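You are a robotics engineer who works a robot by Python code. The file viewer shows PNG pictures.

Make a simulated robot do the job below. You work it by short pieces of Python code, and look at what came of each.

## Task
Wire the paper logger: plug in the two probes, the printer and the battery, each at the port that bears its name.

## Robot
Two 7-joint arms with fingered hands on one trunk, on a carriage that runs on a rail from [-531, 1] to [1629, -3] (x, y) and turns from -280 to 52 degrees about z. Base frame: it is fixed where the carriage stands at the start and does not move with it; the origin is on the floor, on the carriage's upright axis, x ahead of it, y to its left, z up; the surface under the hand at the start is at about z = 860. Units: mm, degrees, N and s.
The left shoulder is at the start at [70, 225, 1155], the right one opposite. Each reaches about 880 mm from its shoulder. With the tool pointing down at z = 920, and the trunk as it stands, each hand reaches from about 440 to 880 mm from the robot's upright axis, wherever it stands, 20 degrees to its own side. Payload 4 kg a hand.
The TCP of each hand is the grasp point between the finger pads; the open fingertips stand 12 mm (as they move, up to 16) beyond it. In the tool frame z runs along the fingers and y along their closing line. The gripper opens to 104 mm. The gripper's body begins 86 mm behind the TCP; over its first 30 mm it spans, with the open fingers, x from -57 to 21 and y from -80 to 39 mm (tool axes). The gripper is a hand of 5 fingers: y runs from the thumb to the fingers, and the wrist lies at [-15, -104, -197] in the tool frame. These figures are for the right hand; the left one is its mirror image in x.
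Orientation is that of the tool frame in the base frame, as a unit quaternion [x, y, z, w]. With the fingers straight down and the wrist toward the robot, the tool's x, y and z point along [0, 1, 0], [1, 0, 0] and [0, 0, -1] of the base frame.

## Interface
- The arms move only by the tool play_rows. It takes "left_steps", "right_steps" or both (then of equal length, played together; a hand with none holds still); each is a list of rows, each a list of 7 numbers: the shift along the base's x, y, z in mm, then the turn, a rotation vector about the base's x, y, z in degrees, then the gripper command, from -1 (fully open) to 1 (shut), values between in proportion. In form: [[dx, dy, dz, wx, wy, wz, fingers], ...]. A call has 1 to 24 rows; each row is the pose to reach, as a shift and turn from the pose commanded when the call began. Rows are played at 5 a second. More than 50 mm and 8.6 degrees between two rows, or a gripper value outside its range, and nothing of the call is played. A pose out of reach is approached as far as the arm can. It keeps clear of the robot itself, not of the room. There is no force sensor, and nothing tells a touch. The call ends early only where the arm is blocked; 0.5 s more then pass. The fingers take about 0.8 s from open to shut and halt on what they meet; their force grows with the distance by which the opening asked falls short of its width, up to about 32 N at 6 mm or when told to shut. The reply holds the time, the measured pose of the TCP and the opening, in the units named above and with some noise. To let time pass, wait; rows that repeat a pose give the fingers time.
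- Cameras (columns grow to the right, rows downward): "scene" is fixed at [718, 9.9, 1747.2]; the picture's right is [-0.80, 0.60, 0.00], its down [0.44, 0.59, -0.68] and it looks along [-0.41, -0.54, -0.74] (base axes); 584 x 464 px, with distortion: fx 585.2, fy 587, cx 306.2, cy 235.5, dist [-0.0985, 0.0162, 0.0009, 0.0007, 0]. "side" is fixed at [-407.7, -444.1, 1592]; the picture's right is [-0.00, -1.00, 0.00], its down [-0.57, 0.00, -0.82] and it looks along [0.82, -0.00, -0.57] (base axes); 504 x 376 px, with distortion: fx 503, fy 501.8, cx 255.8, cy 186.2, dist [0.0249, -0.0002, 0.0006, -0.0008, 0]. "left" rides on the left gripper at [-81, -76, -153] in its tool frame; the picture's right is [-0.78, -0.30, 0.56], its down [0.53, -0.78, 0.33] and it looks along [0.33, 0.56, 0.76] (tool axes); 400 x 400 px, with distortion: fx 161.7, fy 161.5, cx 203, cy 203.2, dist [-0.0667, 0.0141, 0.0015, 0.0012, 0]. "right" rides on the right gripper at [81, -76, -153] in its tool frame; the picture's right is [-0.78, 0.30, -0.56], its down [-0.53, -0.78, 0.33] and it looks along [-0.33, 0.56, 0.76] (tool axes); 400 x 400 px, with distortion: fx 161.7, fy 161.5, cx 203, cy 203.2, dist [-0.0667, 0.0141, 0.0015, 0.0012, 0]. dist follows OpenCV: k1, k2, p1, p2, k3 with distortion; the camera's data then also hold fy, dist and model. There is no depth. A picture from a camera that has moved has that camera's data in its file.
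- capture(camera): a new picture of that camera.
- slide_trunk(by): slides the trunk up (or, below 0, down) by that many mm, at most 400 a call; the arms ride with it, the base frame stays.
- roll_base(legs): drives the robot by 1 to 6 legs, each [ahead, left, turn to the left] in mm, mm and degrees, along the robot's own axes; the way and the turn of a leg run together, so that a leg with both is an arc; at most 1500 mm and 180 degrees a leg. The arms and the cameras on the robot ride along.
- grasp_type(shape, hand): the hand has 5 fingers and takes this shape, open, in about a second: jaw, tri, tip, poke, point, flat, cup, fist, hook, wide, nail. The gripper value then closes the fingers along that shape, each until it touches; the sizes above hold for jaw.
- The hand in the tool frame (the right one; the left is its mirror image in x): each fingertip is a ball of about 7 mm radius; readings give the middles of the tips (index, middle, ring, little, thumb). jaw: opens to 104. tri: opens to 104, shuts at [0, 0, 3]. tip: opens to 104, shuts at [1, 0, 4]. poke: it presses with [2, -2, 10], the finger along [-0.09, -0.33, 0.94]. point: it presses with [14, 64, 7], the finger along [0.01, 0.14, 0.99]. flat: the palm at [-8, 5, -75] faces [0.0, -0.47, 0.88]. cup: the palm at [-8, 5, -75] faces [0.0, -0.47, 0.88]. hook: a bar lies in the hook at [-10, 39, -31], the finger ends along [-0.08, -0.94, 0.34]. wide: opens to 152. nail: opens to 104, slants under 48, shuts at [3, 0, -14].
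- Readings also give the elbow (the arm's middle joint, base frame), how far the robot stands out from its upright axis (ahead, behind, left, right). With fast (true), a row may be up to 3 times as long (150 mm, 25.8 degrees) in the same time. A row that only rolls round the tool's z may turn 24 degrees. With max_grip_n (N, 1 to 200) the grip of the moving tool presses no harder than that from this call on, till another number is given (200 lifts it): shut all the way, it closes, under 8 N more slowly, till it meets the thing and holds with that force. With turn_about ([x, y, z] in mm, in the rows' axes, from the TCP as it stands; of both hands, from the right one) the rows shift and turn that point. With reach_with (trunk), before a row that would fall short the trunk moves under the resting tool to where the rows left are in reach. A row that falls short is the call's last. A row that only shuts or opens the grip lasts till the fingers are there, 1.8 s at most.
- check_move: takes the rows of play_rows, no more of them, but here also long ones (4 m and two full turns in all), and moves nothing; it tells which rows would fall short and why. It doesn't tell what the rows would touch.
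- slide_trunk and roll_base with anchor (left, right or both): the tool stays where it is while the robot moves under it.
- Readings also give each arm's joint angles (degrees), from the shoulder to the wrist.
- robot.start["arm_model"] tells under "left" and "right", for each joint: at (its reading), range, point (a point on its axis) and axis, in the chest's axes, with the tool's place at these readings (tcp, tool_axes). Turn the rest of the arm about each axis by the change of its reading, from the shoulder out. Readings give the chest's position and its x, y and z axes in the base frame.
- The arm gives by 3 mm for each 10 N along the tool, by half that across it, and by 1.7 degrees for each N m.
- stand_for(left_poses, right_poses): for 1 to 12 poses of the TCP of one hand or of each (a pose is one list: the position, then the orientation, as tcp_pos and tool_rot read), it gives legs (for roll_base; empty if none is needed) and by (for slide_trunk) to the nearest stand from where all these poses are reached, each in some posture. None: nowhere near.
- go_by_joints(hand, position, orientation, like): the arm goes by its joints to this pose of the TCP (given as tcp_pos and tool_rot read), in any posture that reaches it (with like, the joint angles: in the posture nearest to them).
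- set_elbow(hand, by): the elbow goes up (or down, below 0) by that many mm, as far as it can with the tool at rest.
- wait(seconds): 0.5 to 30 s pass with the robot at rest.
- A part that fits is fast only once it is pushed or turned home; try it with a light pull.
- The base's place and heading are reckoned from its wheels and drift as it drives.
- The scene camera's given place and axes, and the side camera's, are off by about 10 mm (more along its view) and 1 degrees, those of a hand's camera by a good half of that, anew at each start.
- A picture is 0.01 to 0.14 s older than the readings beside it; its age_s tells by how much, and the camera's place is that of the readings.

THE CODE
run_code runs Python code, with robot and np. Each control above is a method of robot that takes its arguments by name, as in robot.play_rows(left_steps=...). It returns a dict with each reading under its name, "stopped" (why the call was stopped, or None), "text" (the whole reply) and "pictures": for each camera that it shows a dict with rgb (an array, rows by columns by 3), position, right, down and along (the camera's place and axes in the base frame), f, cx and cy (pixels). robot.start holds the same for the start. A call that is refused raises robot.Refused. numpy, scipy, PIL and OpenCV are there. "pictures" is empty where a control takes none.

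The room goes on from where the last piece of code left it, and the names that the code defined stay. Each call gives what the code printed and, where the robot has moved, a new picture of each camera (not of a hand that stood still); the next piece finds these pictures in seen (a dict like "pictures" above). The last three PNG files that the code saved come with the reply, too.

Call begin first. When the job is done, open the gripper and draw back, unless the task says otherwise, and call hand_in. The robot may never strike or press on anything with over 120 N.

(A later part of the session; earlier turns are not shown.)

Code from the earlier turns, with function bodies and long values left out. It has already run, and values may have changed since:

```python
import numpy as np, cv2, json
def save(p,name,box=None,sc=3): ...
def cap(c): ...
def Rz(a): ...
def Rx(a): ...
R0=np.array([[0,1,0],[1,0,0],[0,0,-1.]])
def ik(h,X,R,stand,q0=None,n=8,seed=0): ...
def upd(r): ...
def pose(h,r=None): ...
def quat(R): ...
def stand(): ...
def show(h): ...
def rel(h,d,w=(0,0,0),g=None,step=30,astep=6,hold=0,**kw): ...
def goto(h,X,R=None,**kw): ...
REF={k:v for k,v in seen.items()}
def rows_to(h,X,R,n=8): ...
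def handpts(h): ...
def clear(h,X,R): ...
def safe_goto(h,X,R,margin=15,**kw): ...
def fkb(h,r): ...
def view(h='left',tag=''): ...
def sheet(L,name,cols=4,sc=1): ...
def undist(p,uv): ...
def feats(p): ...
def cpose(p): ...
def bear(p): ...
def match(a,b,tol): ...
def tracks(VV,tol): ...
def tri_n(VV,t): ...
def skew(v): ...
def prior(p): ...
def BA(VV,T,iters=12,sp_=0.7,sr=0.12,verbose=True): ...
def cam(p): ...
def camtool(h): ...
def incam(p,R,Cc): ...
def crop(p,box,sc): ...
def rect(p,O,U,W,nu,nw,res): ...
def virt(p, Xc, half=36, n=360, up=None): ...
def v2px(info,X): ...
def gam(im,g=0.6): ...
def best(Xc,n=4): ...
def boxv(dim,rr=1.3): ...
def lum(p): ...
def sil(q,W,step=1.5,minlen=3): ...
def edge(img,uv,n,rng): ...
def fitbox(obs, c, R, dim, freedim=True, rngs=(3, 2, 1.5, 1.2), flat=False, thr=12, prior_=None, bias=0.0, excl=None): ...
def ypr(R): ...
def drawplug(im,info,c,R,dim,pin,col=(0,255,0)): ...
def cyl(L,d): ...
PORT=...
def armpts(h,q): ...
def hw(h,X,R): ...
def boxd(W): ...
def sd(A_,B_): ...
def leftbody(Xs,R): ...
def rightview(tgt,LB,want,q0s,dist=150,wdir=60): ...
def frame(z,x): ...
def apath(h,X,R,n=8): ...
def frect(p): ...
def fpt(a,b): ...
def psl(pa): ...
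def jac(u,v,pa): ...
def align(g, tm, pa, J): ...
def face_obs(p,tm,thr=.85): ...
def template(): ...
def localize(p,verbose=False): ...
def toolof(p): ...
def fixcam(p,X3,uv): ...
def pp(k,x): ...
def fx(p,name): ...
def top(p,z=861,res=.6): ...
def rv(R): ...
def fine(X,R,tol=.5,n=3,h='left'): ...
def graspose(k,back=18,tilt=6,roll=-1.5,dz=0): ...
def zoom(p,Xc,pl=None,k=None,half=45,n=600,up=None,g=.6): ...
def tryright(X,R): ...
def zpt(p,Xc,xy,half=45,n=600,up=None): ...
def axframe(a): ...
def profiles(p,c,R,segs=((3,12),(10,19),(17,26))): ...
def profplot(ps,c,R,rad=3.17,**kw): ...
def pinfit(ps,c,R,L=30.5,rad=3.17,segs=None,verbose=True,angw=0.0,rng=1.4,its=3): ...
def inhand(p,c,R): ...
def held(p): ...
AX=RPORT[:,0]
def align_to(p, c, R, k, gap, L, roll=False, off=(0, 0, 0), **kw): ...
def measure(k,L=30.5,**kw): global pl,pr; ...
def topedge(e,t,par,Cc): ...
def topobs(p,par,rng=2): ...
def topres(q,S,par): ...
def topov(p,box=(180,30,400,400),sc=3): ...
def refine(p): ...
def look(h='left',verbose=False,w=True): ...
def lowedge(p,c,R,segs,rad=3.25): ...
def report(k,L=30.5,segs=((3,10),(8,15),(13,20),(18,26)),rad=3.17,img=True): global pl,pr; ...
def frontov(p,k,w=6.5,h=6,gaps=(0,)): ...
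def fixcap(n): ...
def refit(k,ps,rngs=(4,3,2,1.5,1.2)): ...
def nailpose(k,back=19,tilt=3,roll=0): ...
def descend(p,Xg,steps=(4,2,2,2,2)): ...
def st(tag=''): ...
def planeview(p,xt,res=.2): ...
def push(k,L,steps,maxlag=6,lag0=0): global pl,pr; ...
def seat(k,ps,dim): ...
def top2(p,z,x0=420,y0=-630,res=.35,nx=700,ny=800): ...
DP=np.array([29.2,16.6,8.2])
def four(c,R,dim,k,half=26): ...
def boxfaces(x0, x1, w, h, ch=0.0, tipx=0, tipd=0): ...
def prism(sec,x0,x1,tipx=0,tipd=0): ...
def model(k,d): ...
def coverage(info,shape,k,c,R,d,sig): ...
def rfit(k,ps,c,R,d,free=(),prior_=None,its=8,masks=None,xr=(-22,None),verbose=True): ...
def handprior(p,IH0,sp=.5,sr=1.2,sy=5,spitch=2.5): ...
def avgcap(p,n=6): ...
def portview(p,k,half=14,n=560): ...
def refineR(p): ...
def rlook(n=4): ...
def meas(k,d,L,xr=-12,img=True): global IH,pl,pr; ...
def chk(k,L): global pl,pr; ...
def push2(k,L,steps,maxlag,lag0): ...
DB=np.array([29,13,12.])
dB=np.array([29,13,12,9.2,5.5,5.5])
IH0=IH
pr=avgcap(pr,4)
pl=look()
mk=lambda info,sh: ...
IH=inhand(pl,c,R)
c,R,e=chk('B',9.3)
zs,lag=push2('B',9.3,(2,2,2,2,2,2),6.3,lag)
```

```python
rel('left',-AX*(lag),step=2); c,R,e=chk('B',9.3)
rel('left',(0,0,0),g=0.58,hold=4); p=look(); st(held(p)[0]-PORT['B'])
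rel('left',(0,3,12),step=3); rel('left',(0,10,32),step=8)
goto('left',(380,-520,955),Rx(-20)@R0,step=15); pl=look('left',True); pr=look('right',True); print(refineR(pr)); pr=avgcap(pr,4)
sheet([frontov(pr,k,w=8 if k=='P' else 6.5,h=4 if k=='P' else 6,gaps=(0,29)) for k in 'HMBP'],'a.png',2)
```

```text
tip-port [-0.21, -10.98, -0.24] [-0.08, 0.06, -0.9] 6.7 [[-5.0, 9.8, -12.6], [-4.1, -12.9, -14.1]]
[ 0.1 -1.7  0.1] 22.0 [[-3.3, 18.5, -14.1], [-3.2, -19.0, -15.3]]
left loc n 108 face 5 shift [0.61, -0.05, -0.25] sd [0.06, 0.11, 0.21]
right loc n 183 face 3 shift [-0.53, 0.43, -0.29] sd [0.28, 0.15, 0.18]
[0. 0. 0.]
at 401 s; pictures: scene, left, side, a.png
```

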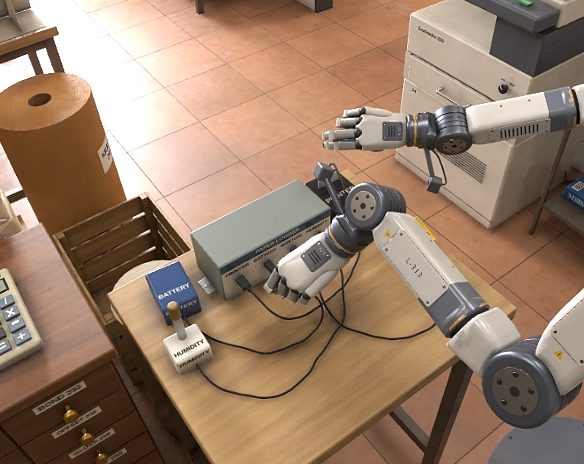

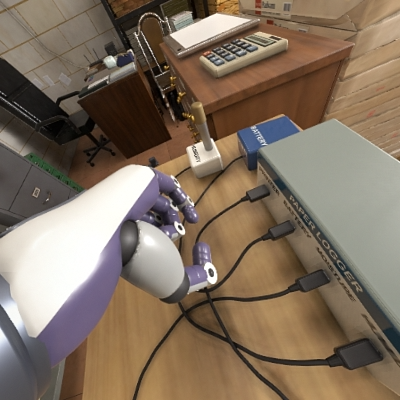

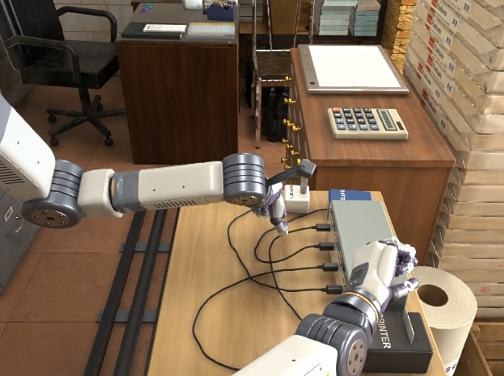

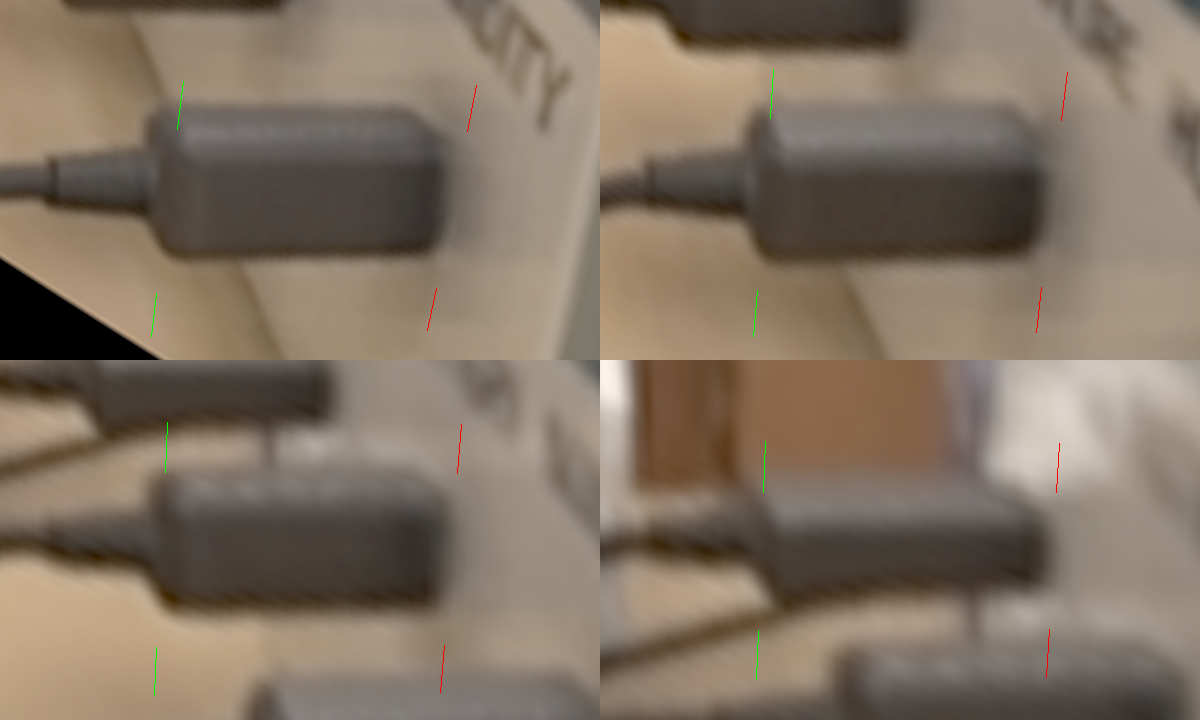

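```python
safe_goto('right',(-60,-660,1080),pose('right')[1],step=30)
safe_goto('right',(-250,-560,1100),Rx(-10)@Rz(-90)@R0)
zs=[]
for k in 'PBMH':
    safe_goto('left',(PORT[k][0]+35,-534,935),R0,step=20,margin=12); p=look(); pa_=avgcap(p,3)
    d=DP if k=='P' else DB
    im,info=virt(pa_,PORT[k]+[0,12,0],28,560); im=gam(im,.6)
    for sx in(-1,1):
        a=v2px(info,np.array([PORT[k]+[sx*(d[1]/2+3),0,d[2]/2],PORT[k]+[sx*(d[1]/2+9),0,d[2]/2]])); cv2.line(im,tuple(a[0].astype(int)),tuple(a[1].astype(int)),(255,0,0),1)
    zs.append(im); print(k,p['C'])
sheet(zs,'a.png',2,1.2)
```

```text
too close (np.float64(-4.5), 'hum', 6)
P [ 311.7 -542.8 1109. ]
B [ 336.5 -610.4 1072.5]
M [ 275.6 -608.1 1071. ]
H [ 212.  -610.8 1072.3]
at 413 s; pictures: scene, right, left, side, a.png
```

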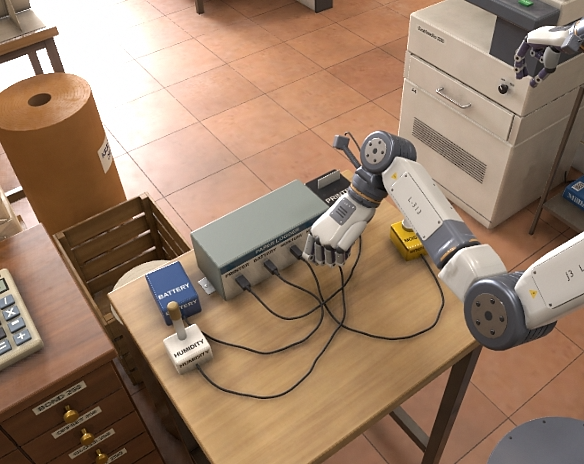

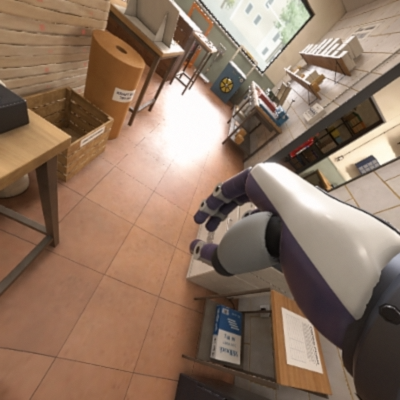

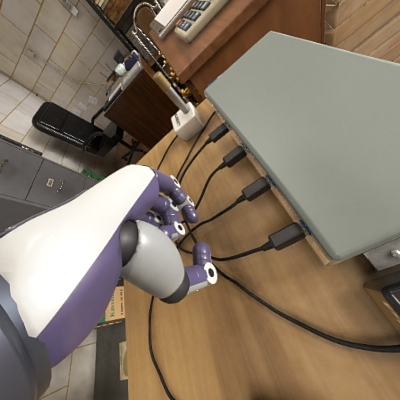

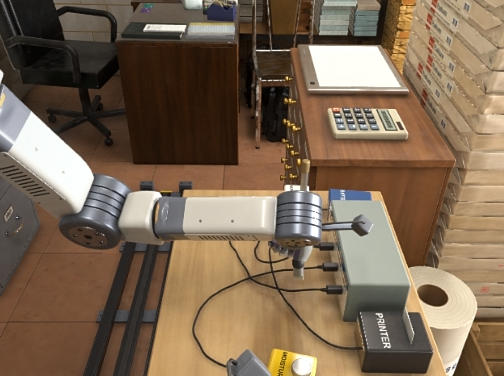

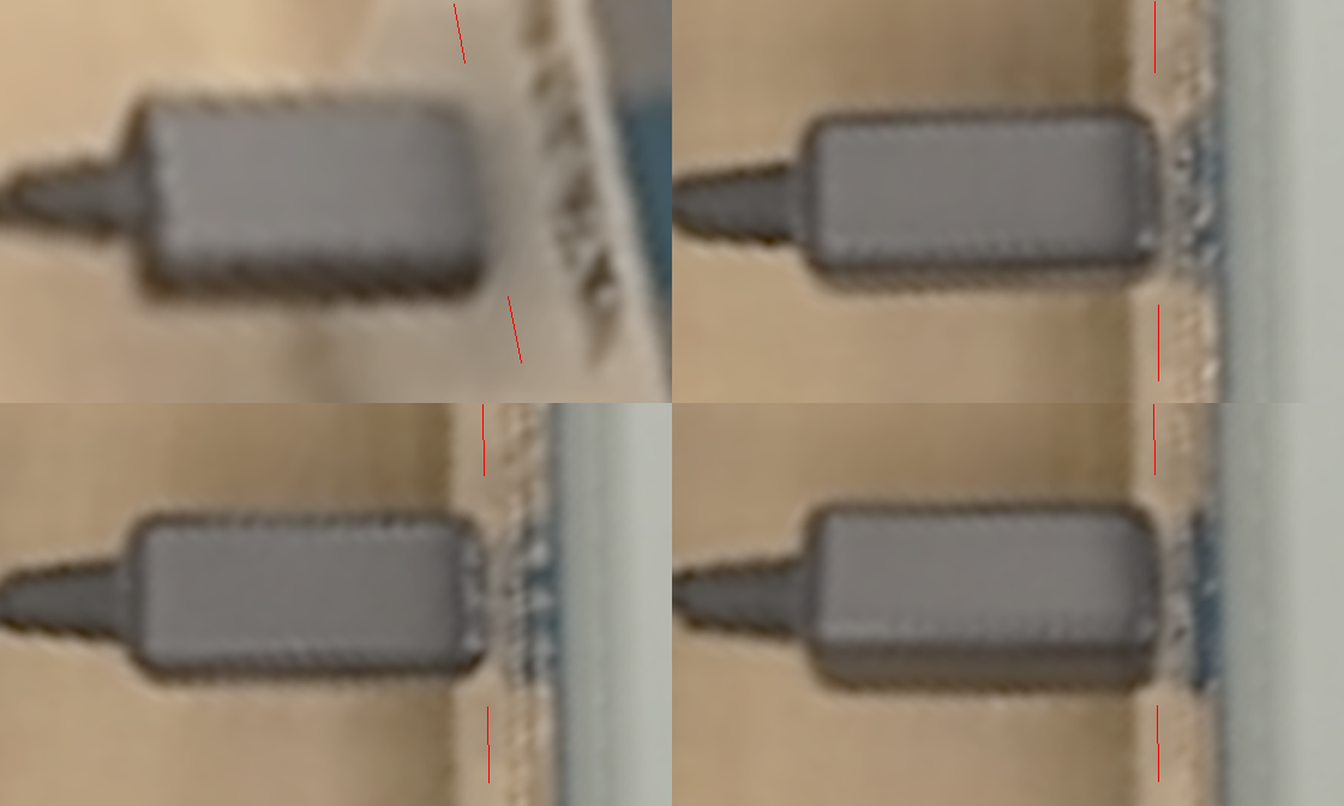

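```python
safe_goto('left',(415,-534,935),R0,step=20,margin=12); p=look(); pa_=avgcap(p,3); k='P'; d=DP
im,info=virt(pa_,PORT[k]+[0,12,0],28,560); im=gam(im,.6)
for sx in(-1,1):
    a=v2px(info,np.array([PORT[k]+[sx*(d[1]/2+3),0,d[2]/2],PORT[k]+[sx*(d[1]/2+9),0,d[2]/2]])); cv2.line(im,tuple(a[0].astype(int)),tuple(a[1].astype(int)),(255,0,0),1)
save(im,'b.png',sc=1.2)
safe_goto('left',(400,-490,1030),Rx(-10)@R0,step=20)
safe_goto('left',(150,-520,1200),Rx(-20)@Rz(-70)@R0,step=30)
for h in('left','right'):
    upd(robot.grasp_type(shape='jaw',hand=h)); rel(h,(0,0,0),g=-1,hold=3)
upd(robot.wait(seconds=3)); show('left');show('right')
sc_=cap('scene'); sheet([REF['scene']['rgb'][160:460,120:480],sc_['rgb'][160:460,120:480]],'a.png',2,2.2)
```

```text
left [ 149.9 -522.4 1199.5] rv [-17.4 -12.  -68.9] open 103.8 q [26.7, 32.7, -24.9, 133.7, 4.4, -100.0, 54.0] elb [327.9, -210.6, 1143.8] stop None
right [-251.  -561.8 1098.6] rv [ -8.   -7.8 -90. ] open 95.5 q [16.6, 11.4, -14.1, 118.3, 1.5, -86.2, 18.5] elb [-366.0, -191.9, 1077.2] stop None
at 427 s; pictures: scene, right, left, side, b.png, a.png
```

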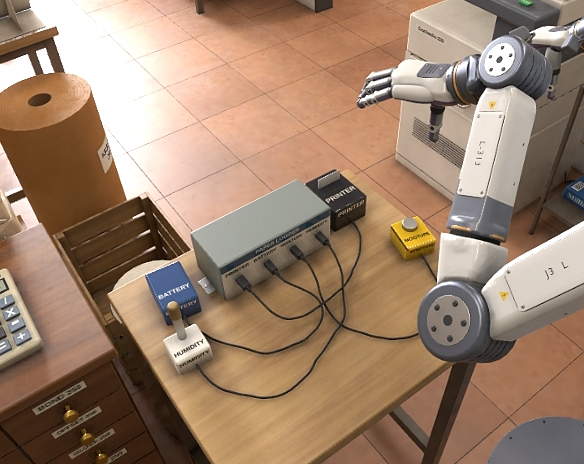

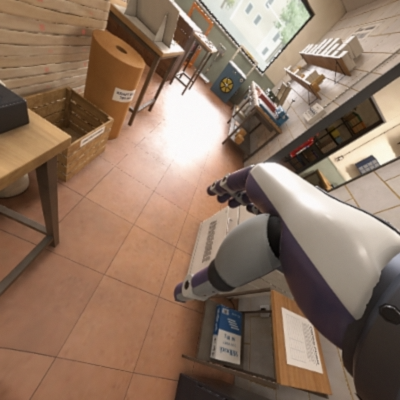

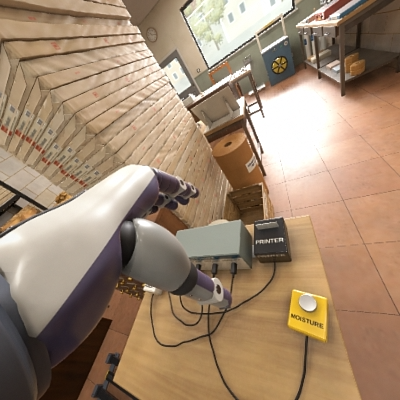

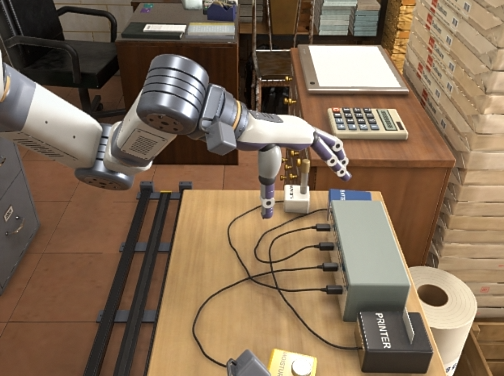

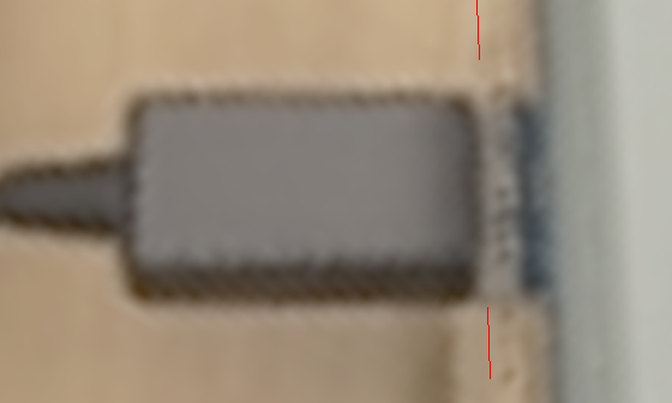

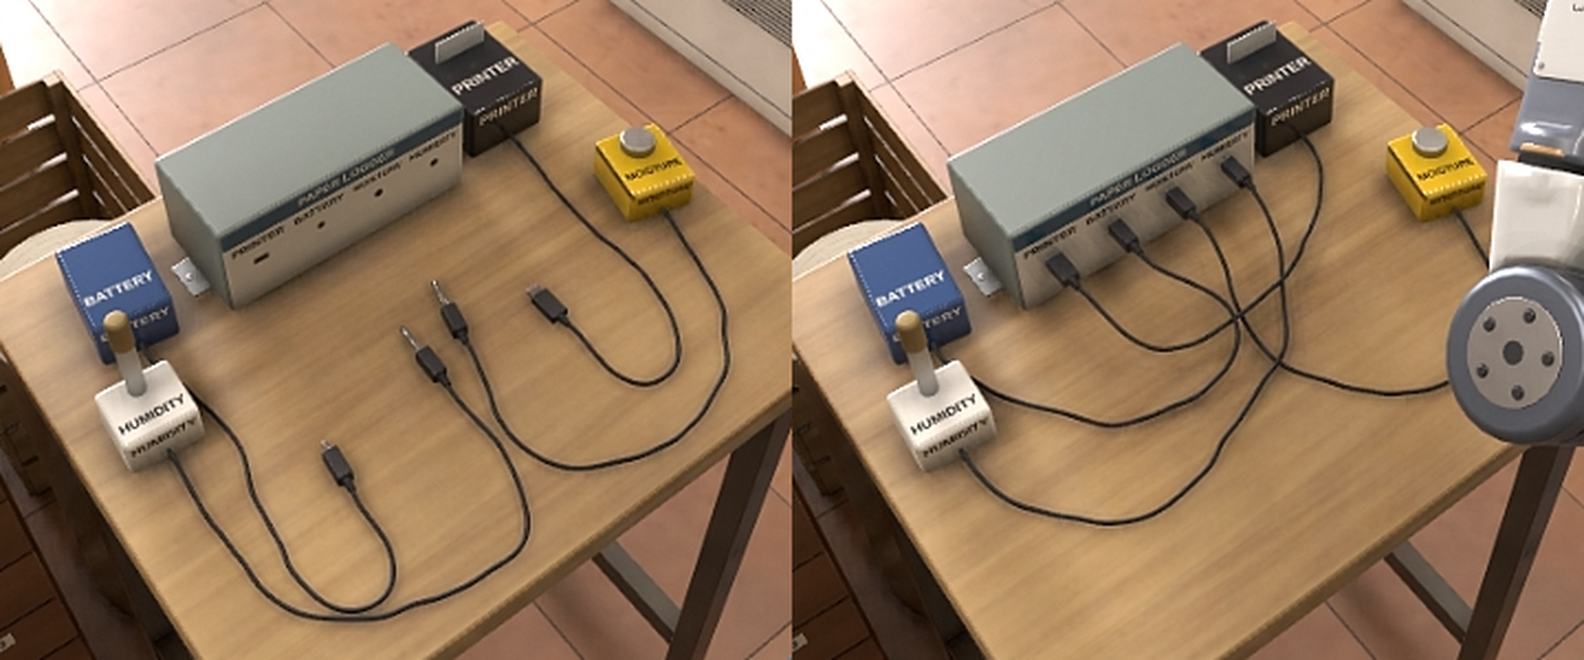

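Request:
hand_in()

```text
Handed in.
```

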